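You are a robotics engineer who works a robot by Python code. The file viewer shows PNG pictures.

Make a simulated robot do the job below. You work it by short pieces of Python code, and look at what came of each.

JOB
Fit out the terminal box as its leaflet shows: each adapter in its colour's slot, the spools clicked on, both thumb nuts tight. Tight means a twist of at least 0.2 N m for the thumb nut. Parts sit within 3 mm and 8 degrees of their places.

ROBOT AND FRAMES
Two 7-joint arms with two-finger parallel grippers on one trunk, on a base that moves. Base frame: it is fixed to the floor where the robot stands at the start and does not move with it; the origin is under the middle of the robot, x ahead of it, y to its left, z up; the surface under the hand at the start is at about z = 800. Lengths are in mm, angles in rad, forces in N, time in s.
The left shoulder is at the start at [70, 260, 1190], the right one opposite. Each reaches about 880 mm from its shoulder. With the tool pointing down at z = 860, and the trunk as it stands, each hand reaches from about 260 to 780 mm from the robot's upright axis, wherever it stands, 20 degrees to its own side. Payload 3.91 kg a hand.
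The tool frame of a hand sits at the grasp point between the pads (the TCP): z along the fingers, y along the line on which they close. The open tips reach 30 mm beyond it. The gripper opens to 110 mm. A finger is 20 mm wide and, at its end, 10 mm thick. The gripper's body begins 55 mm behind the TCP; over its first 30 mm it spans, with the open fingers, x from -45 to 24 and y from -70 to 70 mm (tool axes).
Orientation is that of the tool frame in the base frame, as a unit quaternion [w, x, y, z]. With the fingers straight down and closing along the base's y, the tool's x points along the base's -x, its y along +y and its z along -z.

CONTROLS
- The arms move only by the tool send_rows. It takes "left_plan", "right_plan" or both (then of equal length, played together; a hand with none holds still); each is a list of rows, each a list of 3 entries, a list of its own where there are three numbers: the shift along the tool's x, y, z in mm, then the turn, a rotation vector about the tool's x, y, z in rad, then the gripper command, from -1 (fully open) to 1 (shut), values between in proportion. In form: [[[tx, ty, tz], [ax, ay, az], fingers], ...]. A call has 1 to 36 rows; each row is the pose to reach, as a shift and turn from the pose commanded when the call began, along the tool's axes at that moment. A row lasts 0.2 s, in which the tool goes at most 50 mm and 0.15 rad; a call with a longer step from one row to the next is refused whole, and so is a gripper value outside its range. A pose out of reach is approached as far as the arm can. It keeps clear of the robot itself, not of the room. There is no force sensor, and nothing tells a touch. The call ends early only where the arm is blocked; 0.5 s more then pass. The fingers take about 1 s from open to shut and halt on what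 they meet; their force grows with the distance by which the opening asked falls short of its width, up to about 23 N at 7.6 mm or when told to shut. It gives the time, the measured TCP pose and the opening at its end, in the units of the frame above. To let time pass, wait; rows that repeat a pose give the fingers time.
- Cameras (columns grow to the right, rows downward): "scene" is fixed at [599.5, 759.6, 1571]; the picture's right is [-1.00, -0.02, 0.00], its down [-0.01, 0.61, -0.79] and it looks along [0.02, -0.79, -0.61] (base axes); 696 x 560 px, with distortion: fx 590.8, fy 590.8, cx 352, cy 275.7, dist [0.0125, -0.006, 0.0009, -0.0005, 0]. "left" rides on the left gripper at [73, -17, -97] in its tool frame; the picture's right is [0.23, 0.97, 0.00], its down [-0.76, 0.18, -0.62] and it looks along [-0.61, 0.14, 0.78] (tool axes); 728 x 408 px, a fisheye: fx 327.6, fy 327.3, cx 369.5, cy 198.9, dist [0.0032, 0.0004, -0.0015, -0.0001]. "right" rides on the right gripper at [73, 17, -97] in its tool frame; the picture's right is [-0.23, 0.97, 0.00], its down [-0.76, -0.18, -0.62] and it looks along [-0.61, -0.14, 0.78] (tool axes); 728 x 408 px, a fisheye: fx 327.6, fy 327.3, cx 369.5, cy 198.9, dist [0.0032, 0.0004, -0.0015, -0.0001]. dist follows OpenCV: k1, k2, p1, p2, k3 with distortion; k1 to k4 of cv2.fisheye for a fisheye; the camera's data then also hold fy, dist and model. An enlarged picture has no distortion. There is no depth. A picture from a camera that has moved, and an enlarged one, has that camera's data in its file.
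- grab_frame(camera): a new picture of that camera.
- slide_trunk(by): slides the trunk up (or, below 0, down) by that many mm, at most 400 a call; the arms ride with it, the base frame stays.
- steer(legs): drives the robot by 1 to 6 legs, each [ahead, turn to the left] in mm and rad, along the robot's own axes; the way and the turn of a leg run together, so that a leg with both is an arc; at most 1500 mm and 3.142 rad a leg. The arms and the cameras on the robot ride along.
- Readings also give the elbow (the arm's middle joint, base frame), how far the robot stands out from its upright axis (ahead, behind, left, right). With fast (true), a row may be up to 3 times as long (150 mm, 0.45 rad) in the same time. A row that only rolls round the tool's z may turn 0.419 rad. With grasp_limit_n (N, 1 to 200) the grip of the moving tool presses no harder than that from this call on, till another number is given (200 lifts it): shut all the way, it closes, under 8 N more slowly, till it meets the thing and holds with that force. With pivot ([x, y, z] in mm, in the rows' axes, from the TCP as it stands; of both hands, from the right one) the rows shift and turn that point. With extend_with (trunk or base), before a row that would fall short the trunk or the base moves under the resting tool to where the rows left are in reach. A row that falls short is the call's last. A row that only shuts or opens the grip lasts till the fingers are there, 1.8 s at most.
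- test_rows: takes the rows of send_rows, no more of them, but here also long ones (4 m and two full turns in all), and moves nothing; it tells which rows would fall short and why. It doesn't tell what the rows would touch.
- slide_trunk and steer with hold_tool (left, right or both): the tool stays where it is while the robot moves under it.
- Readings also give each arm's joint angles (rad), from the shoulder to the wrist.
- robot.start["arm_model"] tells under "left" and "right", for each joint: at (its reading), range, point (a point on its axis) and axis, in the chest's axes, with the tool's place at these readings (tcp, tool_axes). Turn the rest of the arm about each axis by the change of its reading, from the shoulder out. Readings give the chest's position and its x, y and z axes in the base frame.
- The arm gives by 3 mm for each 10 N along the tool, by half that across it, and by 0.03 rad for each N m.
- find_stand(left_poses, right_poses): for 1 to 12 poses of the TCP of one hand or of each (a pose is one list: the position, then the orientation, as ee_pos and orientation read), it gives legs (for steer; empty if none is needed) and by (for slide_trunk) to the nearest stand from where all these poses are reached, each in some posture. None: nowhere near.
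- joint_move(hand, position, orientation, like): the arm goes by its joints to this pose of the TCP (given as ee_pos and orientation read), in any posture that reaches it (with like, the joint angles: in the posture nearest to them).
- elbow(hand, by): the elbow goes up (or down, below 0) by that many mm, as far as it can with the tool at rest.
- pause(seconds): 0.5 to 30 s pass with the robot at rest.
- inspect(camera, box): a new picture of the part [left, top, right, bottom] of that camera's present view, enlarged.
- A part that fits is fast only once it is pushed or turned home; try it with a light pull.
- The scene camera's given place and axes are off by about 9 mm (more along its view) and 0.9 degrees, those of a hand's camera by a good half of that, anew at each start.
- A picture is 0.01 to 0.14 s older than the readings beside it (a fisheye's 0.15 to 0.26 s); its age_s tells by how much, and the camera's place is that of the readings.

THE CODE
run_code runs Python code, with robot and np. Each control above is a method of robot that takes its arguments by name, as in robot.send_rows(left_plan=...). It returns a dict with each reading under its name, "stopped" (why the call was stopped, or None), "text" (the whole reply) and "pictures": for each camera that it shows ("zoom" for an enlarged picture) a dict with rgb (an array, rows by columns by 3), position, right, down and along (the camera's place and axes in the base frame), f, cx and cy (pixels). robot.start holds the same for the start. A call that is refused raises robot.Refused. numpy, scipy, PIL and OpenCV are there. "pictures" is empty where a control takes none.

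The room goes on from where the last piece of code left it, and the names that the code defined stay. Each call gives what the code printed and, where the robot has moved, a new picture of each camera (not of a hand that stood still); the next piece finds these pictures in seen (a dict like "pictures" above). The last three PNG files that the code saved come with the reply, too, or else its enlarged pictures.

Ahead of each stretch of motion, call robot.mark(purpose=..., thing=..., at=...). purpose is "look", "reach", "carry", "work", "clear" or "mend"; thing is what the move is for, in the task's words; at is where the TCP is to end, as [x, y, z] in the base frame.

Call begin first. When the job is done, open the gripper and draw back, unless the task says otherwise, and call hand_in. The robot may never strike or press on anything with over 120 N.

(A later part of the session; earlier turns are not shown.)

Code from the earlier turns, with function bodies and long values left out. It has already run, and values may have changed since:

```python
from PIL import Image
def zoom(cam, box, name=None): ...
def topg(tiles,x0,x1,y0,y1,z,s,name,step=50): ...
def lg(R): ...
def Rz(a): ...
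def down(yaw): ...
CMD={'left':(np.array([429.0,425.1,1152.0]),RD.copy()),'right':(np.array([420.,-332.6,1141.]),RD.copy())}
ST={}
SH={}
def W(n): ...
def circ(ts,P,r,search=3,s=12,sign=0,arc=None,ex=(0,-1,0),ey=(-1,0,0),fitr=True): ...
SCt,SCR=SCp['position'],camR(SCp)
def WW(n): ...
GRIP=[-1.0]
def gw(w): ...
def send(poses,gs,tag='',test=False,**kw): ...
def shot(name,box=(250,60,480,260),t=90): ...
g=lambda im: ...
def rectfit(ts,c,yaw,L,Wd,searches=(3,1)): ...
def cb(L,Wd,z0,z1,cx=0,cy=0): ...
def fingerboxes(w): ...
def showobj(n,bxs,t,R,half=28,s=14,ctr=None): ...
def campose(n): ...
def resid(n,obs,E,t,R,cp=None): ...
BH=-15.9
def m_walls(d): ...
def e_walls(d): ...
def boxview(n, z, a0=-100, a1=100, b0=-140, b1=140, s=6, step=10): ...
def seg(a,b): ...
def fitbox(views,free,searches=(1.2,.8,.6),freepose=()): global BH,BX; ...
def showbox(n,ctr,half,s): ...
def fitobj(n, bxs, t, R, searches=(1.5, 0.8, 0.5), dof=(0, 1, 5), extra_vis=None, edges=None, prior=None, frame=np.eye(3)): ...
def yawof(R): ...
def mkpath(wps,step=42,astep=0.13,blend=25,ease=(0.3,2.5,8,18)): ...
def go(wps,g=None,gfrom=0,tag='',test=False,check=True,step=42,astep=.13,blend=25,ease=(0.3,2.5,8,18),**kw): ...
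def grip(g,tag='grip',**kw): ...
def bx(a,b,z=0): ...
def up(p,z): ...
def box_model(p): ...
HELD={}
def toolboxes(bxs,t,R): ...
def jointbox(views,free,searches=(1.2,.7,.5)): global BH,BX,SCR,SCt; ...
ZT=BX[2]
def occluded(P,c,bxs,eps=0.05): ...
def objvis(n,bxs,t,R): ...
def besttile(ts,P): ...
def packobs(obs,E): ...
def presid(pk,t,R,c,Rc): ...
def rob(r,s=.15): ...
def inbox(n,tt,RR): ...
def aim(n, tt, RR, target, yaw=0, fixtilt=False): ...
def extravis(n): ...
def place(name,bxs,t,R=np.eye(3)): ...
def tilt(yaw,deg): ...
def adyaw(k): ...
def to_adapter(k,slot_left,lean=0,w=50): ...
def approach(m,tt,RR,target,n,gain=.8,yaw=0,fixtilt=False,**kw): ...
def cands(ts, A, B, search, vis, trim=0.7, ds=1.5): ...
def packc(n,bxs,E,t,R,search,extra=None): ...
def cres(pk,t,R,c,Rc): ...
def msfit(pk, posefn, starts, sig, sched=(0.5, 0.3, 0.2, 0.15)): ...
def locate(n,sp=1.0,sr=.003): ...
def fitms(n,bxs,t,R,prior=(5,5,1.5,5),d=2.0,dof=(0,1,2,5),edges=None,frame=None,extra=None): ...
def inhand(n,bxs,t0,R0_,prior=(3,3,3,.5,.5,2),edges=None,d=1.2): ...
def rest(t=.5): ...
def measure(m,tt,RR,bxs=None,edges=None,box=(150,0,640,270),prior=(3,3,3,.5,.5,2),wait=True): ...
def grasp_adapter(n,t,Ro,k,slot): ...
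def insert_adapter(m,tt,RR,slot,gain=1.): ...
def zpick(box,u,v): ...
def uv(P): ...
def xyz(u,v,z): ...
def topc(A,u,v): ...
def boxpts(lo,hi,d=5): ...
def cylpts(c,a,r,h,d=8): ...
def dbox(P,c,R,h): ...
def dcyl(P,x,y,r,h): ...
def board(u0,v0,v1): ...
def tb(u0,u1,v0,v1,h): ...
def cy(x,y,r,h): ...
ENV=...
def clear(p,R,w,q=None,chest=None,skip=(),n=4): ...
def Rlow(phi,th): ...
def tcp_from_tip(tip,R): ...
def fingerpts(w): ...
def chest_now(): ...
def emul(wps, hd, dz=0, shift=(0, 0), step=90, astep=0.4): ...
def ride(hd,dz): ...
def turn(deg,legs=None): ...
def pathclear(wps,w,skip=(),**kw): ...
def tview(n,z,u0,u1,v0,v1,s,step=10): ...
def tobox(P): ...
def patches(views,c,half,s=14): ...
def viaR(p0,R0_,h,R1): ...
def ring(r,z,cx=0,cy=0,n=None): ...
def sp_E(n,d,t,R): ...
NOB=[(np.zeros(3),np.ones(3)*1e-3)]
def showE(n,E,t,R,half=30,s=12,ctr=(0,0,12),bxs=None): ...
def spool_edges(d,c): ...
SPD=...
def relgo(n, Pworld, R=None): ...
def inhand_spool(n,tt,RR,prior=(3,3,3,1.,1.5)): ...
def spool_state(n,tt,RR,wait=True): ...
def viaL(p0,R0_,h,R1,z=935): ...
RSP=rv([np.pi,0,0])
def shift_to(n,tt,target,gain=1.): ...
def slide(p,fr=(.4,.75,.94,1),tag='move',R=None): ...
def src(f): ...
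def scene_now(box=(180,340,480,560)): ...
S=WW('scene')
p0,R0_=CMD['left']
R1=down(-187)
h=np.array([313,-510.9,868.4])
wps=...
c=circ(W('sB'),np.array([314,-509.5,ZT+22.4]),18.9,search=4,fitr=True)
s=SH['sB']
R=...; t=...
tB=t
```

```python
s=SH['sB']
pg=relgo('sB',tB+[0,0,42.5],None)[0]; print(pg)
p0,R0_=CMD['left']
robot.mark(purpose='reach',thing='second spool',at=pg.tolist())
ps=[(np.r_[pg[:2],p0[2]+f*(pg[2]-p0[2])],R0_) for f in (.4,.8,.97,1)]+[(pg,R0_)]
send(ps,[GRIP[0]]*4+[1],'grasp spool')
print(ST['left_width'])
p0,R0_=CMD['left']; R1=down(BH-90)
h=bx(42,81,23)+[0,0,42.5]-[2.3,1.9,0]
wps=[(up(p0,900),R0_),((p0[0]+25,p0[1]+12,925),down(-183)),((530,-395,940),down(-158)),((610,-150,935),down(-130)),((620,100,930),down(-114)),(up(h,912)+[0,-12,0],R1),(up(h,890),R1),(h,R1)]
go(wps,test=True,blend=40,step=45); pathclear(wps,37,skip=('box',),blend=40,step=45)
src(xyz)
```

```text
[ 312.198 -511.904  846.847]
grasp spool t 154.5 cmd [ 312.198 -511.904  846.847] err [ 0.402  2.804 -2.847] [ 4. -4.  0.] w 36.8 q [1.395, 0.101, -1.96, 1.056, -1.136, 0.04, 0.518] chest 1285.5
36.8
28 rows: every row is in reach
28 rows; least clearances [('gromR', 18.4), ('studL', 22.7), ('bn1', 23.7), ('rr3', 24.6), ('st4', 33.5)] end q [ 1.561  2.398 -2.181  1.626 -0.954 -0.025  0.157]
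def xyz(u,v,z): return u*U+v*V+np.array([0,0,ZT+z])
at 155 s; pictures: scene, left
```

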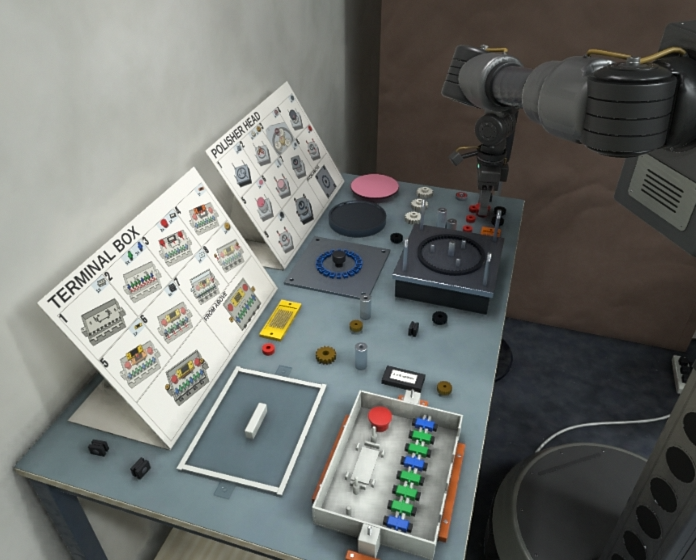

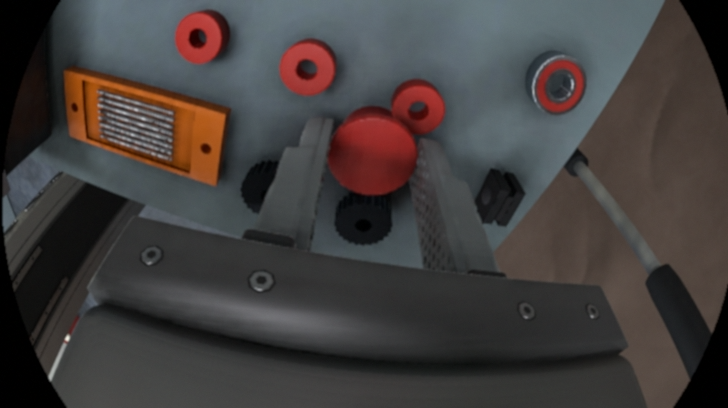

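```python
shot('sB3',(40,20,560,250),80)
robot.mark(purpose='carry',thing='second spool',at=h.tolist())
go(wps,tag='to peg L',blend=40,step=45)
H=spool_state('pL1',np.array([0,0,42.5]),RSP)
```

```text
to peg L t 160.3 cmd [616.971 310.985 867.945] err [2.429 2.115 0.755] [ 2. -3. -2.] w 36.8 q [1.564, 2.391, -2.187, 1.611, -0.951, -0.024, 0.148] chest 1288.3
inhand pL1 [ 0.02   0.036 42.536] tilt [-0.349 -0.437  0.   ] (196, np.float64(0.79), [])
locate pL1 vs reading [0.295 0.505 0.555] [0.251 1.631 2.265] vs cmd [2.303 2.198 2.056] [ 5.507 -2.677 -0.053] n 337 score 0.76 [np.float64(0.54)]
spool bottom [42.005 81.564 25.021] axis deg [-0.411  0.092] top [41.844 81.6   47.441]
at 161 s; pictures: scene, left, a.png
```

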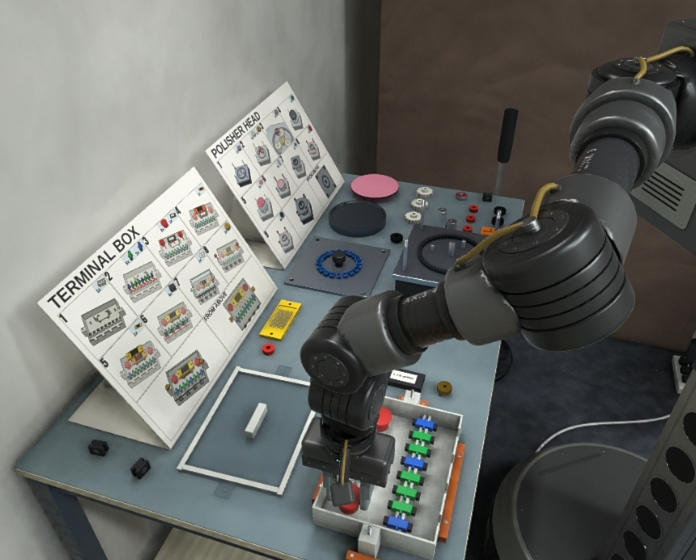

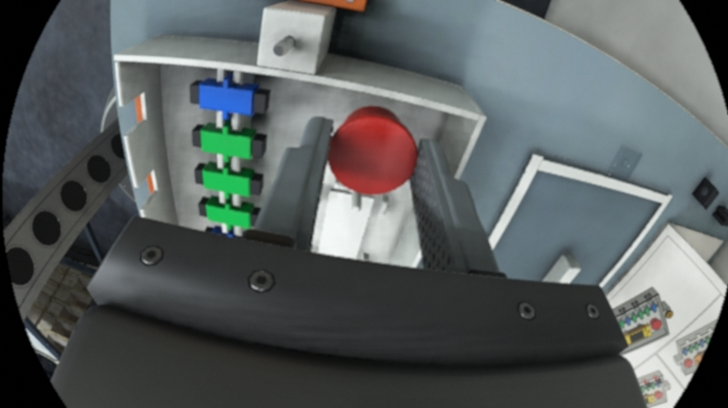

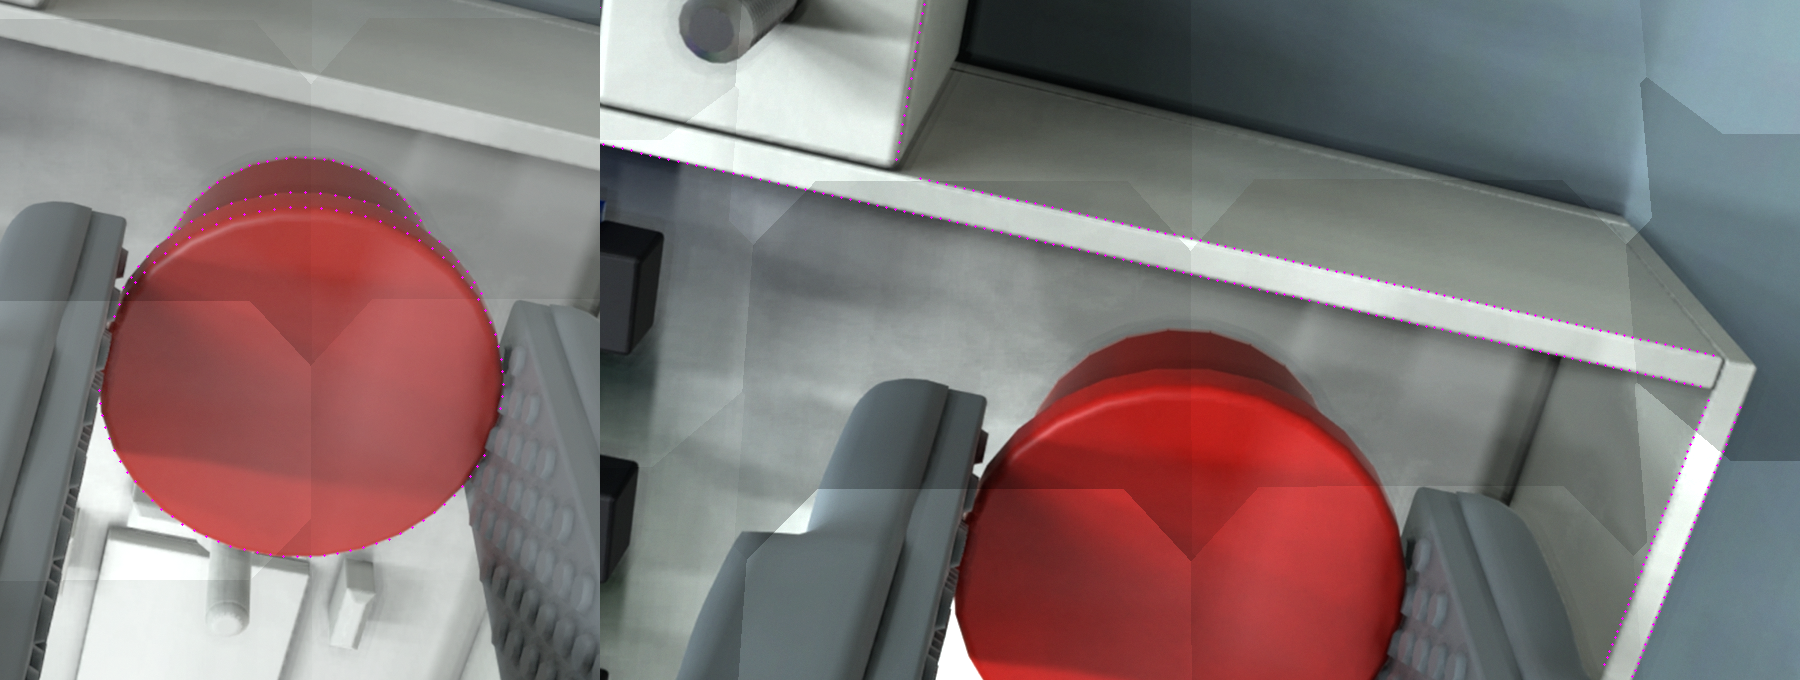

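```python
p=shift_to(H[0],H[1],(42,81,18.8),.6)
robot.mark(purpose='carry',thing='second spool',at=p.tolist())
slide(p)
H=spool_state('pL2',H[1],H[2])
```

```text
move t 161.7 cmd [616.877 310.66  861.723] err [ 1.323  0.64  -0.023] [ 2. -3. -2.] w 36.8 q [1.581, 2.389, -2.21, 1.604, -0.939, -0.033, 0.145] chest 1288.2
inhand pL2 [-0.032  0.055 42.599] tilt [-0.02  -0.016  0.   ] (196, np.float64(0.78), [])
locate pL2 vs reading [0.24  0.776 0.784] [-0.087  1.534  2.421] vs cmd [1.687 2.225 0.973] [ 4.785 -1.738 -0.072] n 341 score 0.76 [np.float64(0.56)]
spool bottom [41.389 80.993 17.654] axis deg [-0.391  0.162] top [41.236 81.056 40.073]
at 162 s; pictures: scene, left, a.png
```

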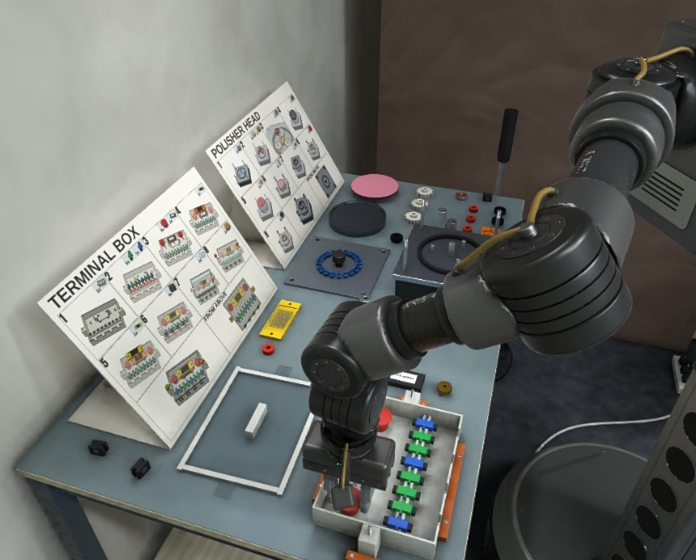

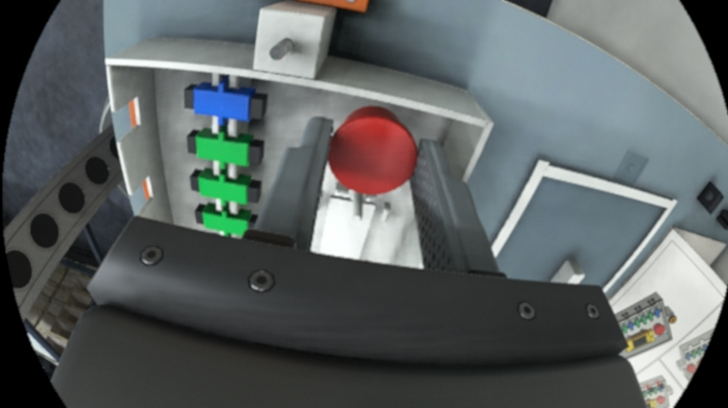

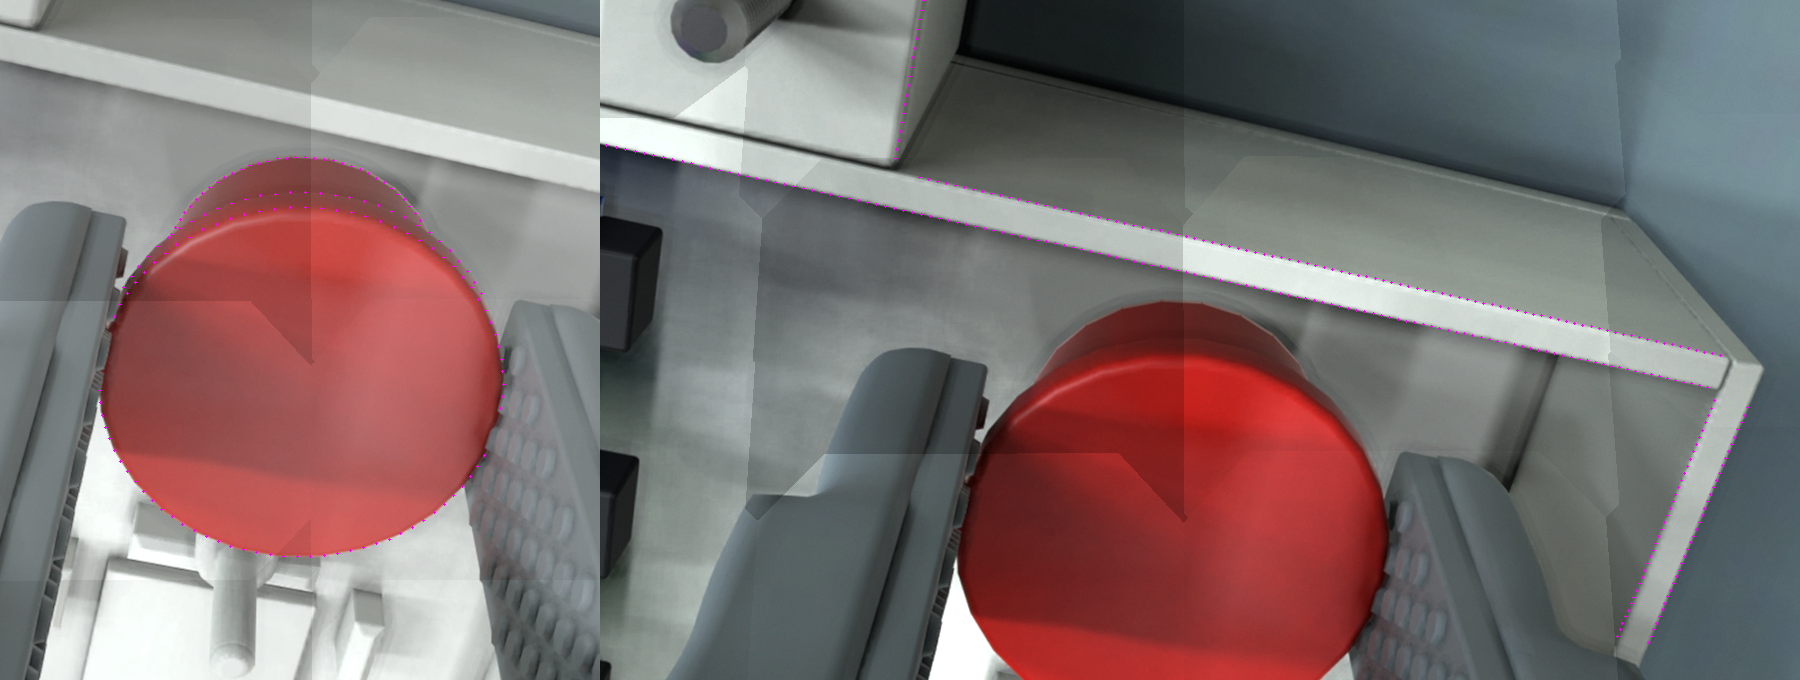

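```python
p=shift_to(H[0],H[1],(42,81,3.0),1.); p0,R0_=CMD['left']; zN=p[2]; print(p)
robot.mark(purpose='work',thing='second spool onto the left peg',at=p.tolist())
zs=[p0[2]-.3,p0[2]-2.5,p0[2]-6.5,p0[2]-11,zN,zN-2.5,zN-5,zN-5]
send([(up(p,z),R0_) for z in zs],[1]*len(zs),'press')
H=spool_state('pL3',H[1],H[2])
```

```text
[617.466 310.502 847.07 ]
press t 163.8 cmd [617.466 310.502 842.07 ] err [1.834 0.698 4.83 ] [ 7.  0. -2.] w 36.8 q [1.621, 2.372, -2.26, 1.562, -0.92, -0.037, 0.129] chest 1288.3
inhand pL3 [ 0.163 -0.099 42.39 ] tilt [ 0.505  0.376 -0.   ] (190, np.float64(0.56), [])
locate pL3 vs reading [ 0.196  1.521 -0.07 ] [ 0.36  -0.072  1.946] vs cmd [1.886 1.791 5.84 ] [ 7.552 -0.584 -0.08 ] n 282 score 0.75 [np.float64(0.55)]
spool bottom [42.077 80.931  3.077] axis deg [ 0.221 -0.349] top [42.163 80.794 25.497]
at 164 s; pictures: scene, left, a.png
```

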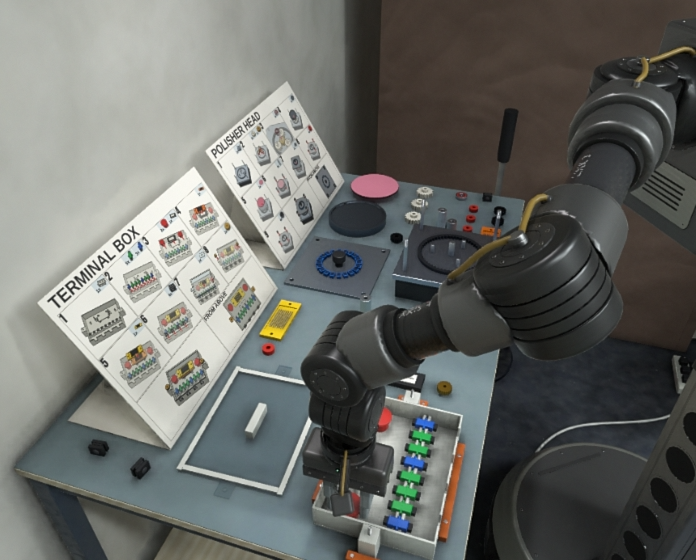

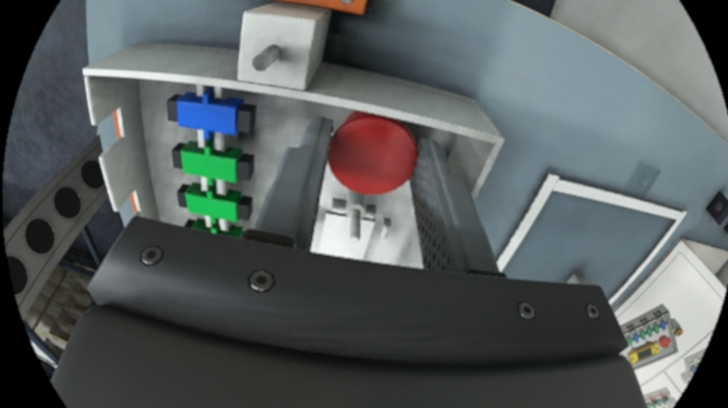

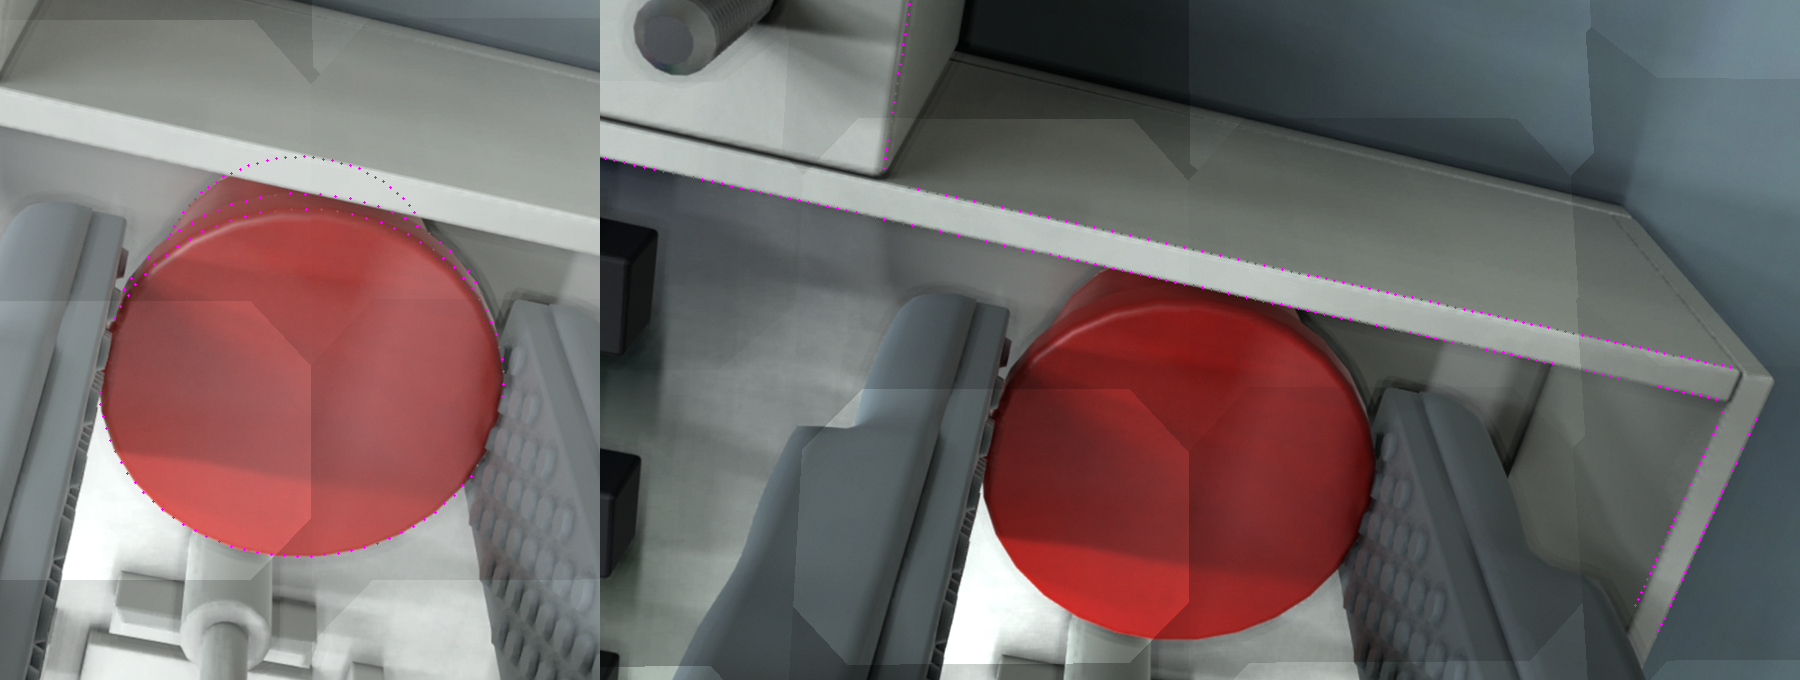

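```python
p0,R0_=CMD['left']
robot.mark(purpose='work',thing='second spool, light pull',at=up(p0,zN+2.5).tolist())
sc0=zoom('scene',[290,440,400,550])
send([(up(p0,z),R0_) for z in (zN-1,zN+2.5)],[1]*2,'pull')
rest(); shot('pL4',(110,0,640,280),100)
s=SH['pL4']; HELD['pL4']=HELD['pL3']; locate('pL4',sp=3,sr=.012)
print(tobox(s['p']+s['R']@H[1]))
sc1=zoom('scene',[290,440,400,550])
Image.fromarray(np.hstack([sc0['rgb'],sc1['rgb']])).save('b.png')
t=s['p']+s['R']@H[1];R=s['R']@H[2]
Image.fromarray(np.hstack([showE('pL4',sp_E('pL4',SPD,t,R)[0],t,R,(30,34),10),showbox('pL4',[42,91,15],(60,34),10)])).save('a.png')
```

```text
pull t 165.2 cmd [617.466 310.502 849.57 ] err [ 1.934  1.998 -0.57 ] [ 7. -2. -2.] w 36.8 q [1.614, 2.377, -2.253, 1.574, -0.918, -0.04, 0.133] chest 1289.3
locate pL4 vs reading [-0.003  0.205 -1.273] [1.993 8.341 1.749] vs cmd [ 2.13   1.779 -1.691] [ 7.184  6.456 -0.894] n 287 score 0.72 [np.float64(0.6)]
[42.033 80.889  3.048]
at 166 s; pictures: scene, b.png, a.png
```

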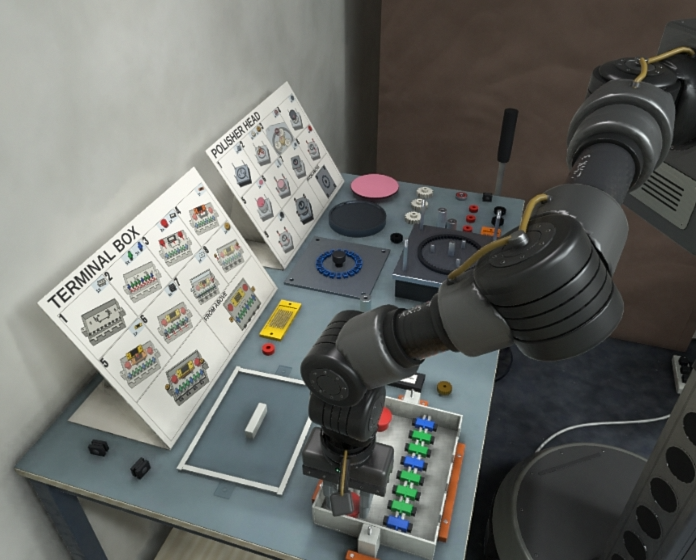

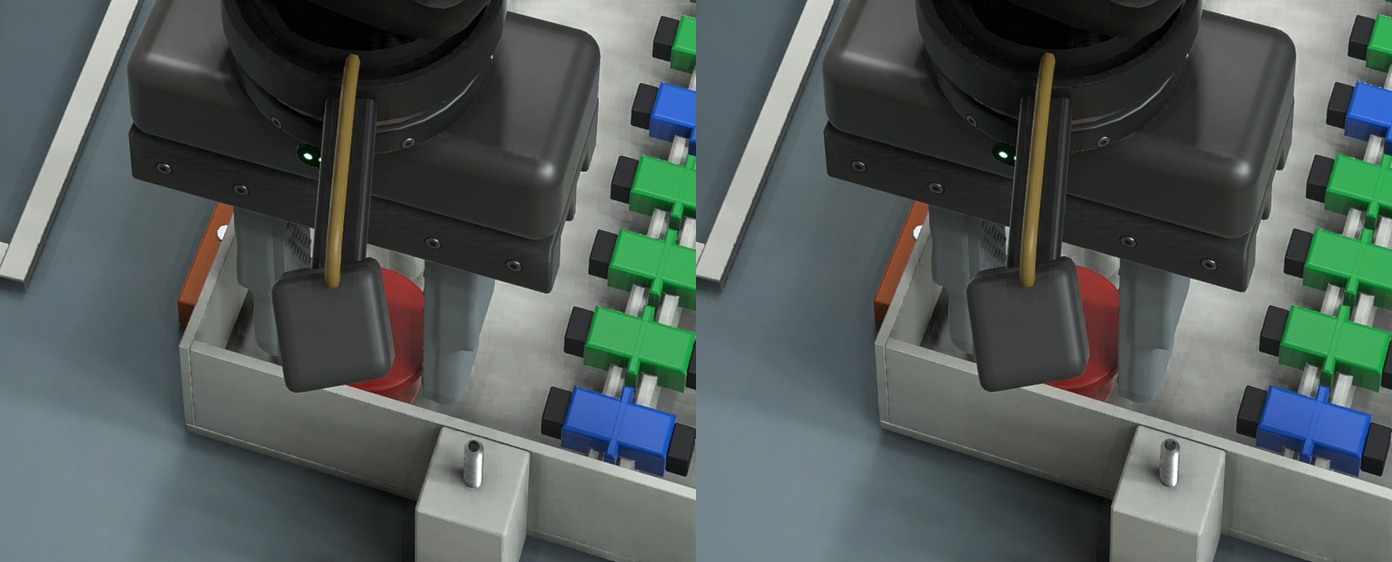

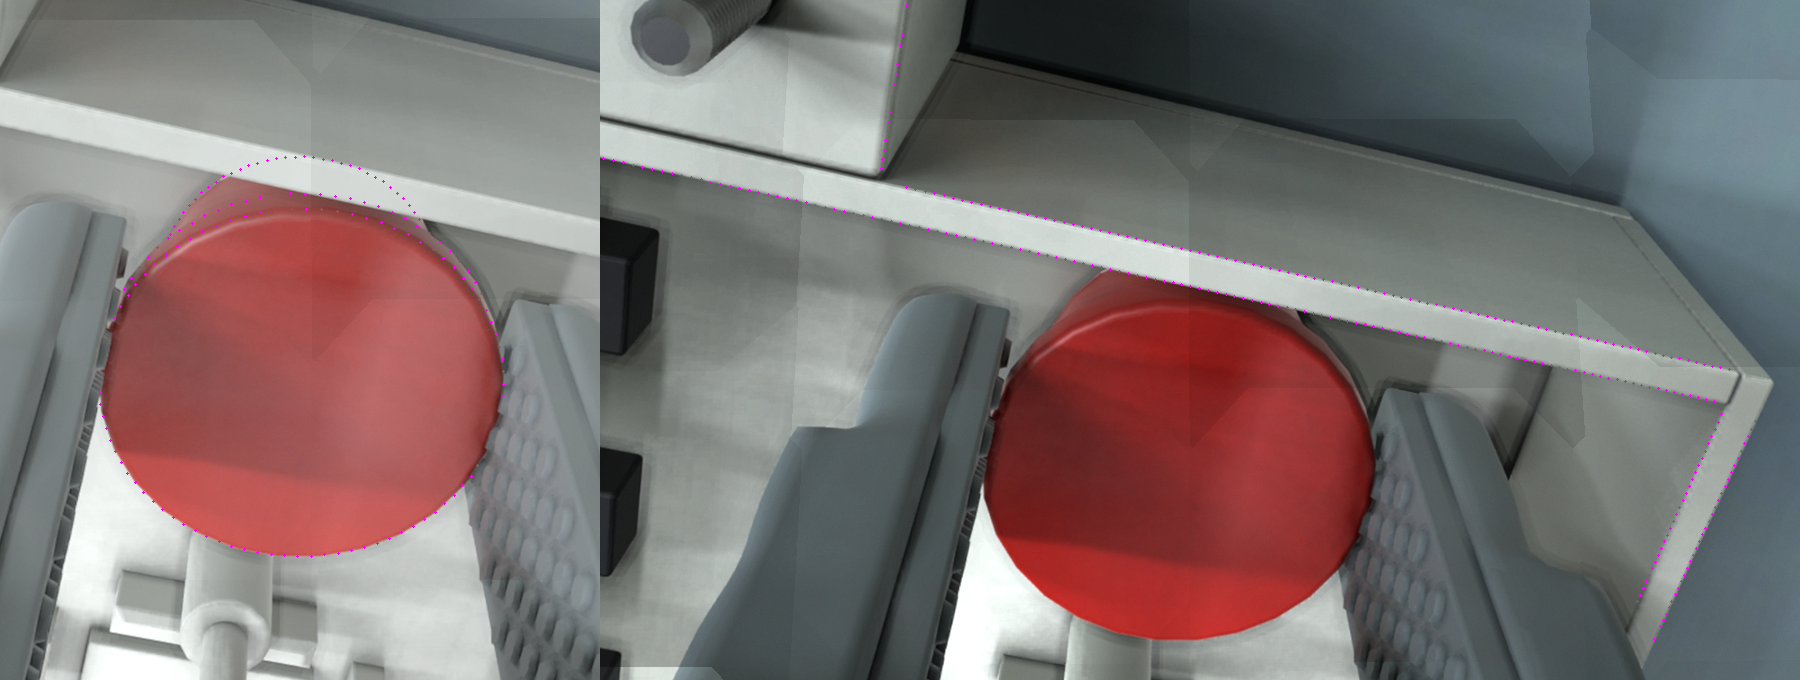

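```python
a=zoom('scene',[148,218,208,278])['rgb']; b=zoom('scene',[215,270,275,330])['rgb']
Image.fromarray(np.hstack([a,b])).save('a.png')
Image.fromarray(tview('scene',12,440,560,150,250,8)).save('b.png')
print(uv(np.array([531.5,57,0])))
```

```text
[ 494.847  202.157 -802.445]
at 166 s; pictures: a.png, b.png
```

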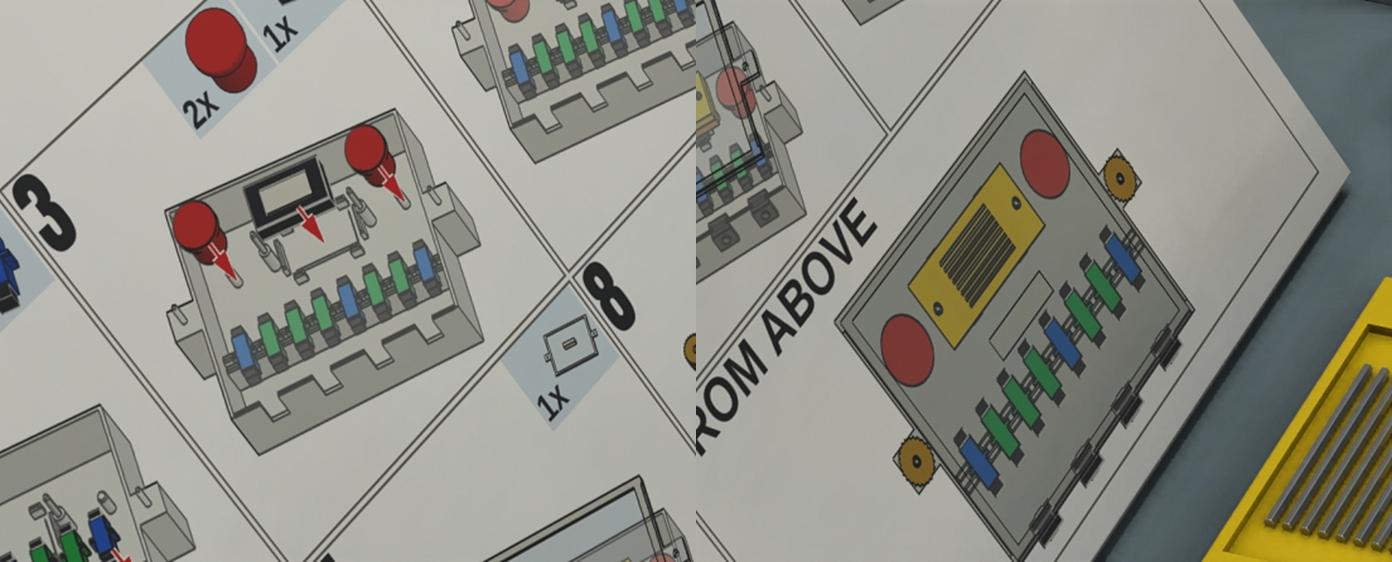

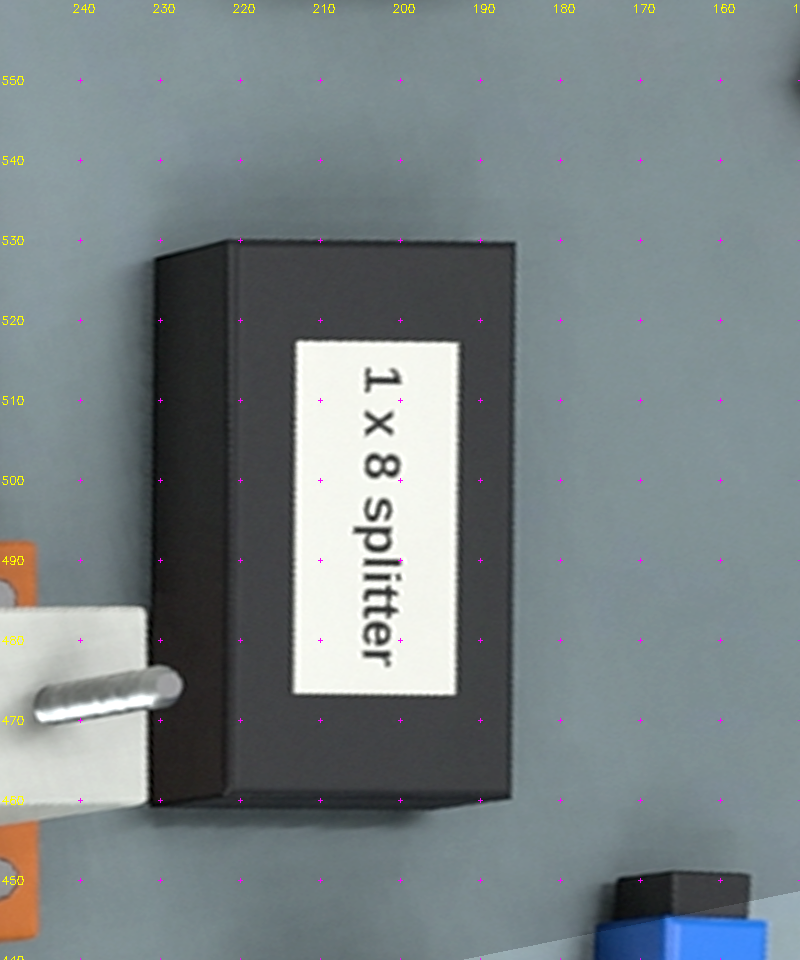

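```python
for n in ['h4','h3','h5','i4','h6','h7']: print(n,tobox(campose(n)[0]))
print(tobox(SCt))
ims=[boxview(n,10,10,75,-60,60,7,10) for n in ['scene','h7','h8','pR1']]
Image.fromarray(np.vstack([np.hstack(ims[:2]),np.hstack(ims[2:])])).save('a.png')
```

```text
h4 [-49.78   82.265 156.566]
h3 [-49.654 106.523 160.58 ]
h5 [-49.332  56.358 158.082]
i4 [-47.957  80.768 146.125]
h6 [-47.505  30.885 157.636]
h7 [-46.421   7.261 156.529]
[-102.861  520.501  778.361]
at 166 s; pictures: a.png
```

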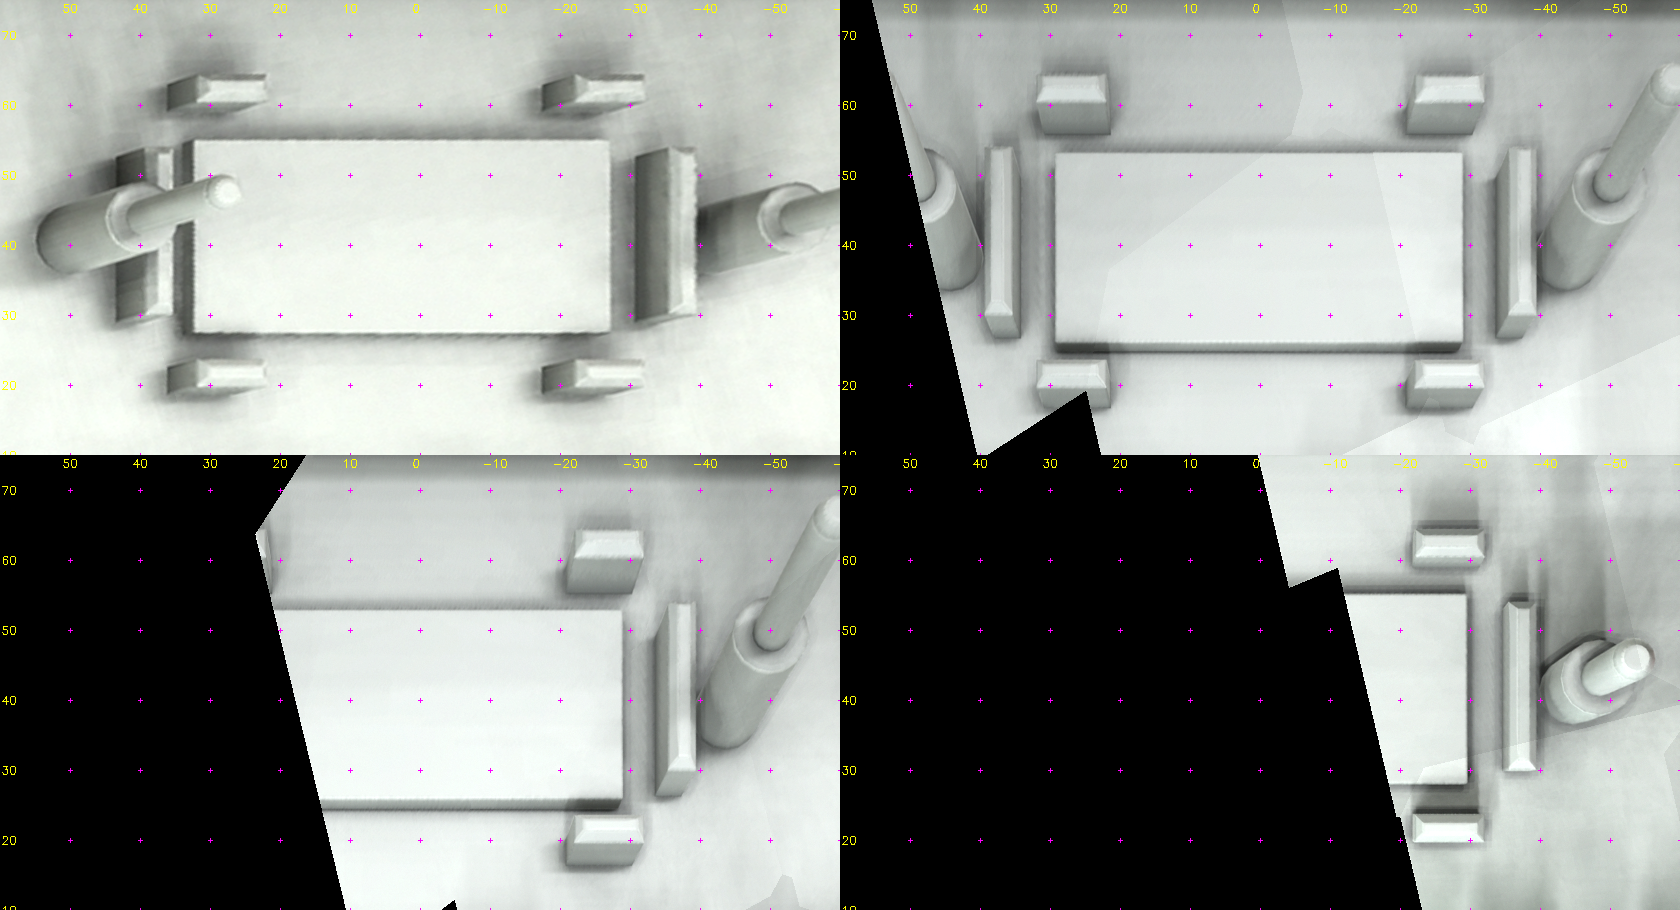

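```python
place('spoolL',[cb(34,34,0,23)],[42,81,3])
S=WW('scene')
cS=xyz(495.2,203.8,12)
x,rays,cs=rectfit(S,cS,-16.4,69.5,35.5); print(x)
p0,R0_=CMD['left']; R1=down(-196.4)
h=np.array([x[0],x[1],ZT+30+20])-[2,1.5,0]
wps=[(up(p0,905),R0_),((600,250,920),down(-120)),((h[0]+12,h[1]+30,915),down(-188)),(up(h,885),R1),(h,R1)]
go(wps,g=gw(50),test=True,blend=30,step=45); pathclear(wps,50,skip=('split',),blend=30,step=45)
```

```text
[531.466  58.412 -16.332  71.244  35.448]
18 rows: every row is in reach
18 rows; least clearances [('box', -3.6), ('studR', 16.9), ('table', 20.0), ('studL', 22.1), ('sp1', 60.4)] end q [ 1.506  1.841 -2.413  2.235 -0.775 -0.491 -0.467]
at 166 s; pictures: scene
```

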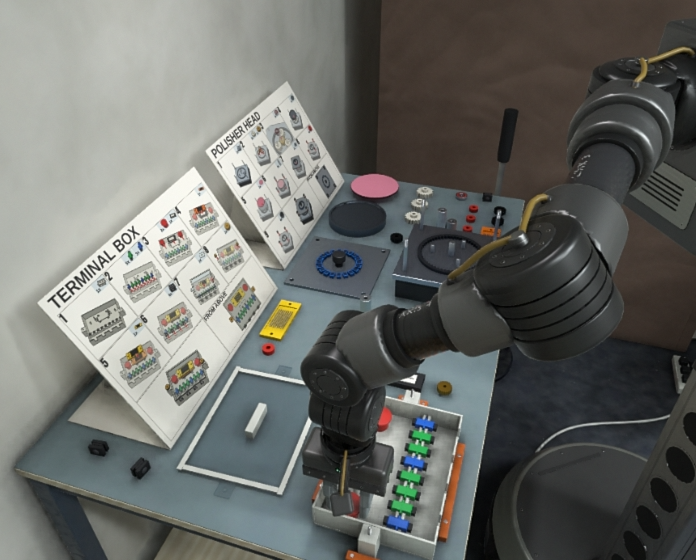

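```python
robot.mark(purpose='clear',thing='second spool',at=up(p0,905).tolist())
send([(up(p0,zN+.3),R0_),(up(p0,zN+.3),R0_)],[1,gw(50)],'open')
h=np.array([532.2,58.2,ZT+30+20])-[2,1.5,0]
wps=[(up(p0,905),R0_),((600,250,920),down(-120)),((h[0]+12,h[1]+30,915),down(-188)),(up(h,885),R1),(h,R1)]
robot.mark(purpose='reach',thing='splitter',at=h.tolist())
go(wps,tag='to splitter',blend=30,step=45)
rest(); shot('sS',(110,0,660,300),100)
SPL=[cb(70,36,0,12)]
t,R,q=fitms('sS',SPL,np.array([532.2,58.2,ZT]),Rz(-16.4),(4,4,2,4),2.5); print(t,yawof(R),q)
Image.fromarray(showobj('sS',SPL,t,R,(50,45),10)).save('a.png')
```

```text
open t 166.4 cmd [617.466 310.502 847.37 ] err [2.134 3.198 0.43 ] [ 8.  3. -5.] w 49.6 q [1.618, 2.374, -2.258, 1.567, -0.92, -0.037, 0.131] chest 1289.4
to splitter t 170.5 cmd [530.2    56.7   852.445] err [ 1.5    3.6   -1.745] [10. -3. -1.] w 49.6 q [1.358, 1.794, -2.342, 2.225, -0.689, -0.49, -0.466] chest 1292.9
[532.698  57.386 800.313] -16.649361360063576 (162, np.float64(0.81), [np.float64(0.66)])
at 171 s; pictures: scene, left, a.png
```

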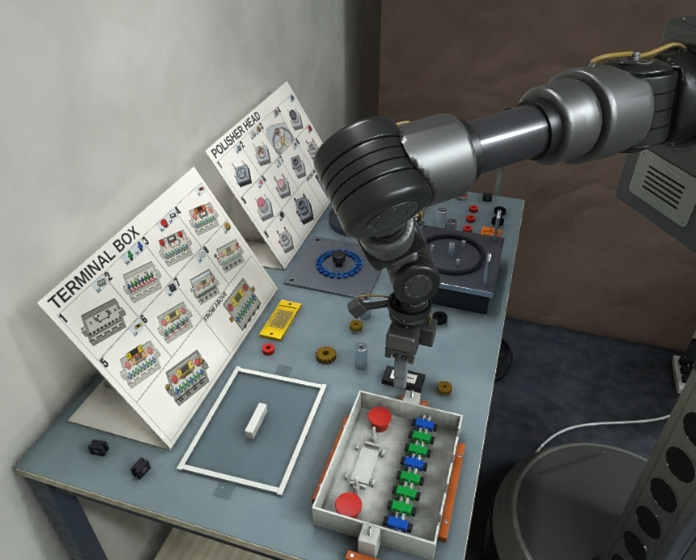

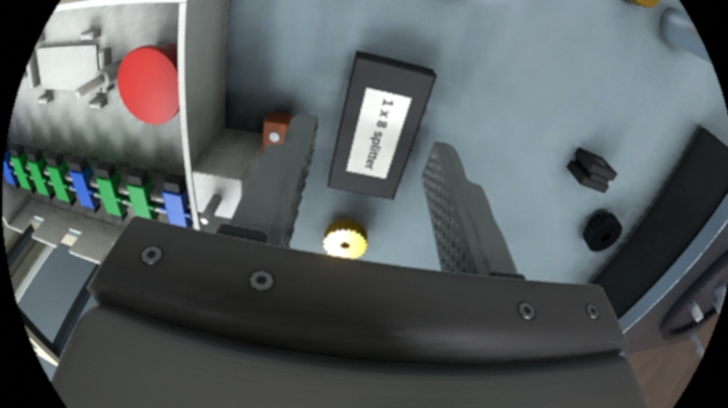

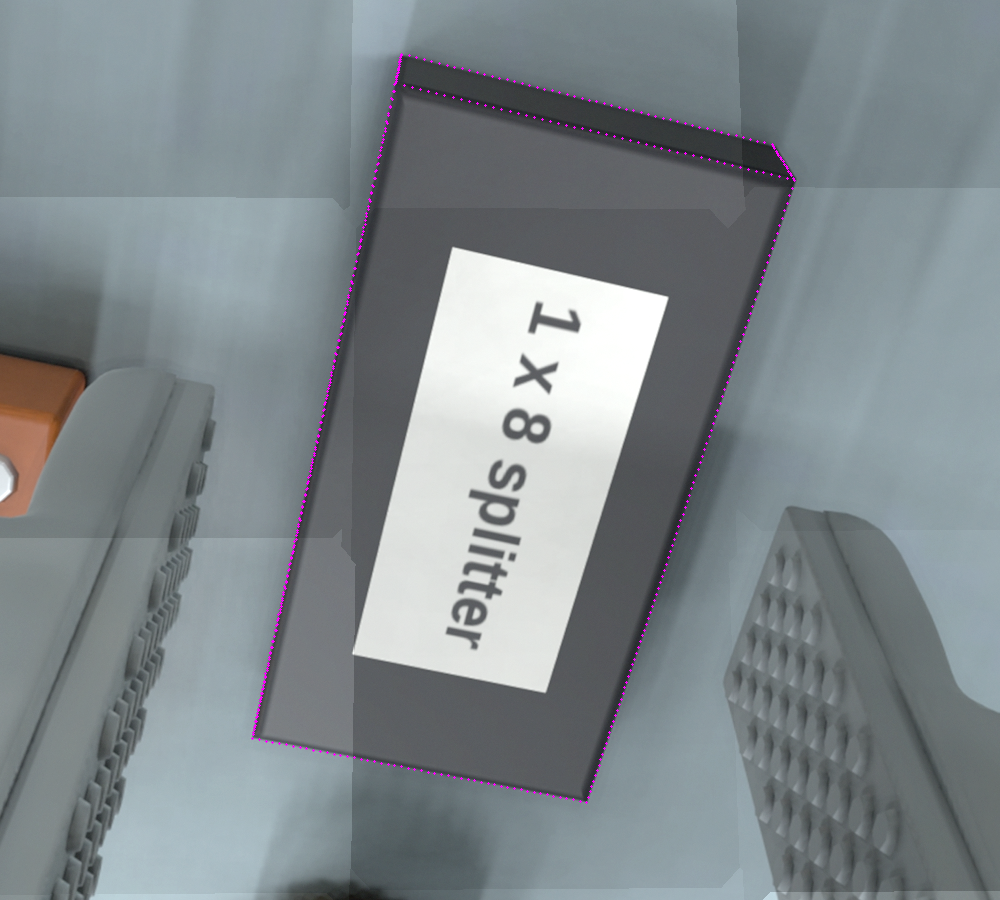

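```python
SH['sSg']=dict(SH['sS']); SH['sSg']['tiles']=[zoom('left',[555,130,635,210]),zoom('left',[305,205,385,285])]
s=SH['sS']; print(s['p'],np.degrees(lg(s['R']@down(-196.65).T)))
pg,Rg=relgo('sS',t+[0,0,32.8],down(-180+yawof(R))); print(pg,np.degrees(lg(Rg@CMD['left'][1].T)))
p0,R0_=CMD['left']
pg[:2]=p0[:2]+(pg[:2]-p0[:2])*np.array([1,.7])
robot.mark(purpose='reach',thing='splitter',at=pg.tolist())
ps=[(np.r_[pg[:2],p0[2]+f*(pg[2]-p0[2])],Rg) for f in (.4,.8,.97,1)]+[(pg,Rg)]
send(ps,[GRIP[0]]*4+[1],'grasp splitter')
shot('gS',(250,30,500,260),100)
RSPL=down(-180).T@np.eye(3)
tt,RR=inhand('gS',SPL,[0,0,32.8],RSPL,prior=(3,3,3,.5,.5,2),d=2)
s=SH['gS']; Image.fromarray(showobj('gS',SPL,s['p']+s['R']@tt,s['R']@RR,(50,45),10)).save('a.png')
Image.fromarray(np.hstack([x['rgb'] for x in SH['sSg']['tiles']])).save('b.png')
```

```text
[531.72   59.212 851.992] [ 0.378 -0.267  0.18 ]
[531.178  54.874 833.566] [-0.378  0.267 -0.179]
grasp splitter t 173.0 cmd [531.178  55.422 833.566] err [ 1.222  0.878 -1.966] [ 1.  0. -6.] w 35.1 q [1.222, 1.719, -2.328, 2.175, -0.529, -0.478, -0.501] chest 1290.3
inhand gS [ 0.06  -0.128 31.838] [ 0.153  0.385 -0.349] (116, np.float64(0.8), [np.float64(0.58)])
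at 173 s; pictures: scene, left, a.png, b.png
```

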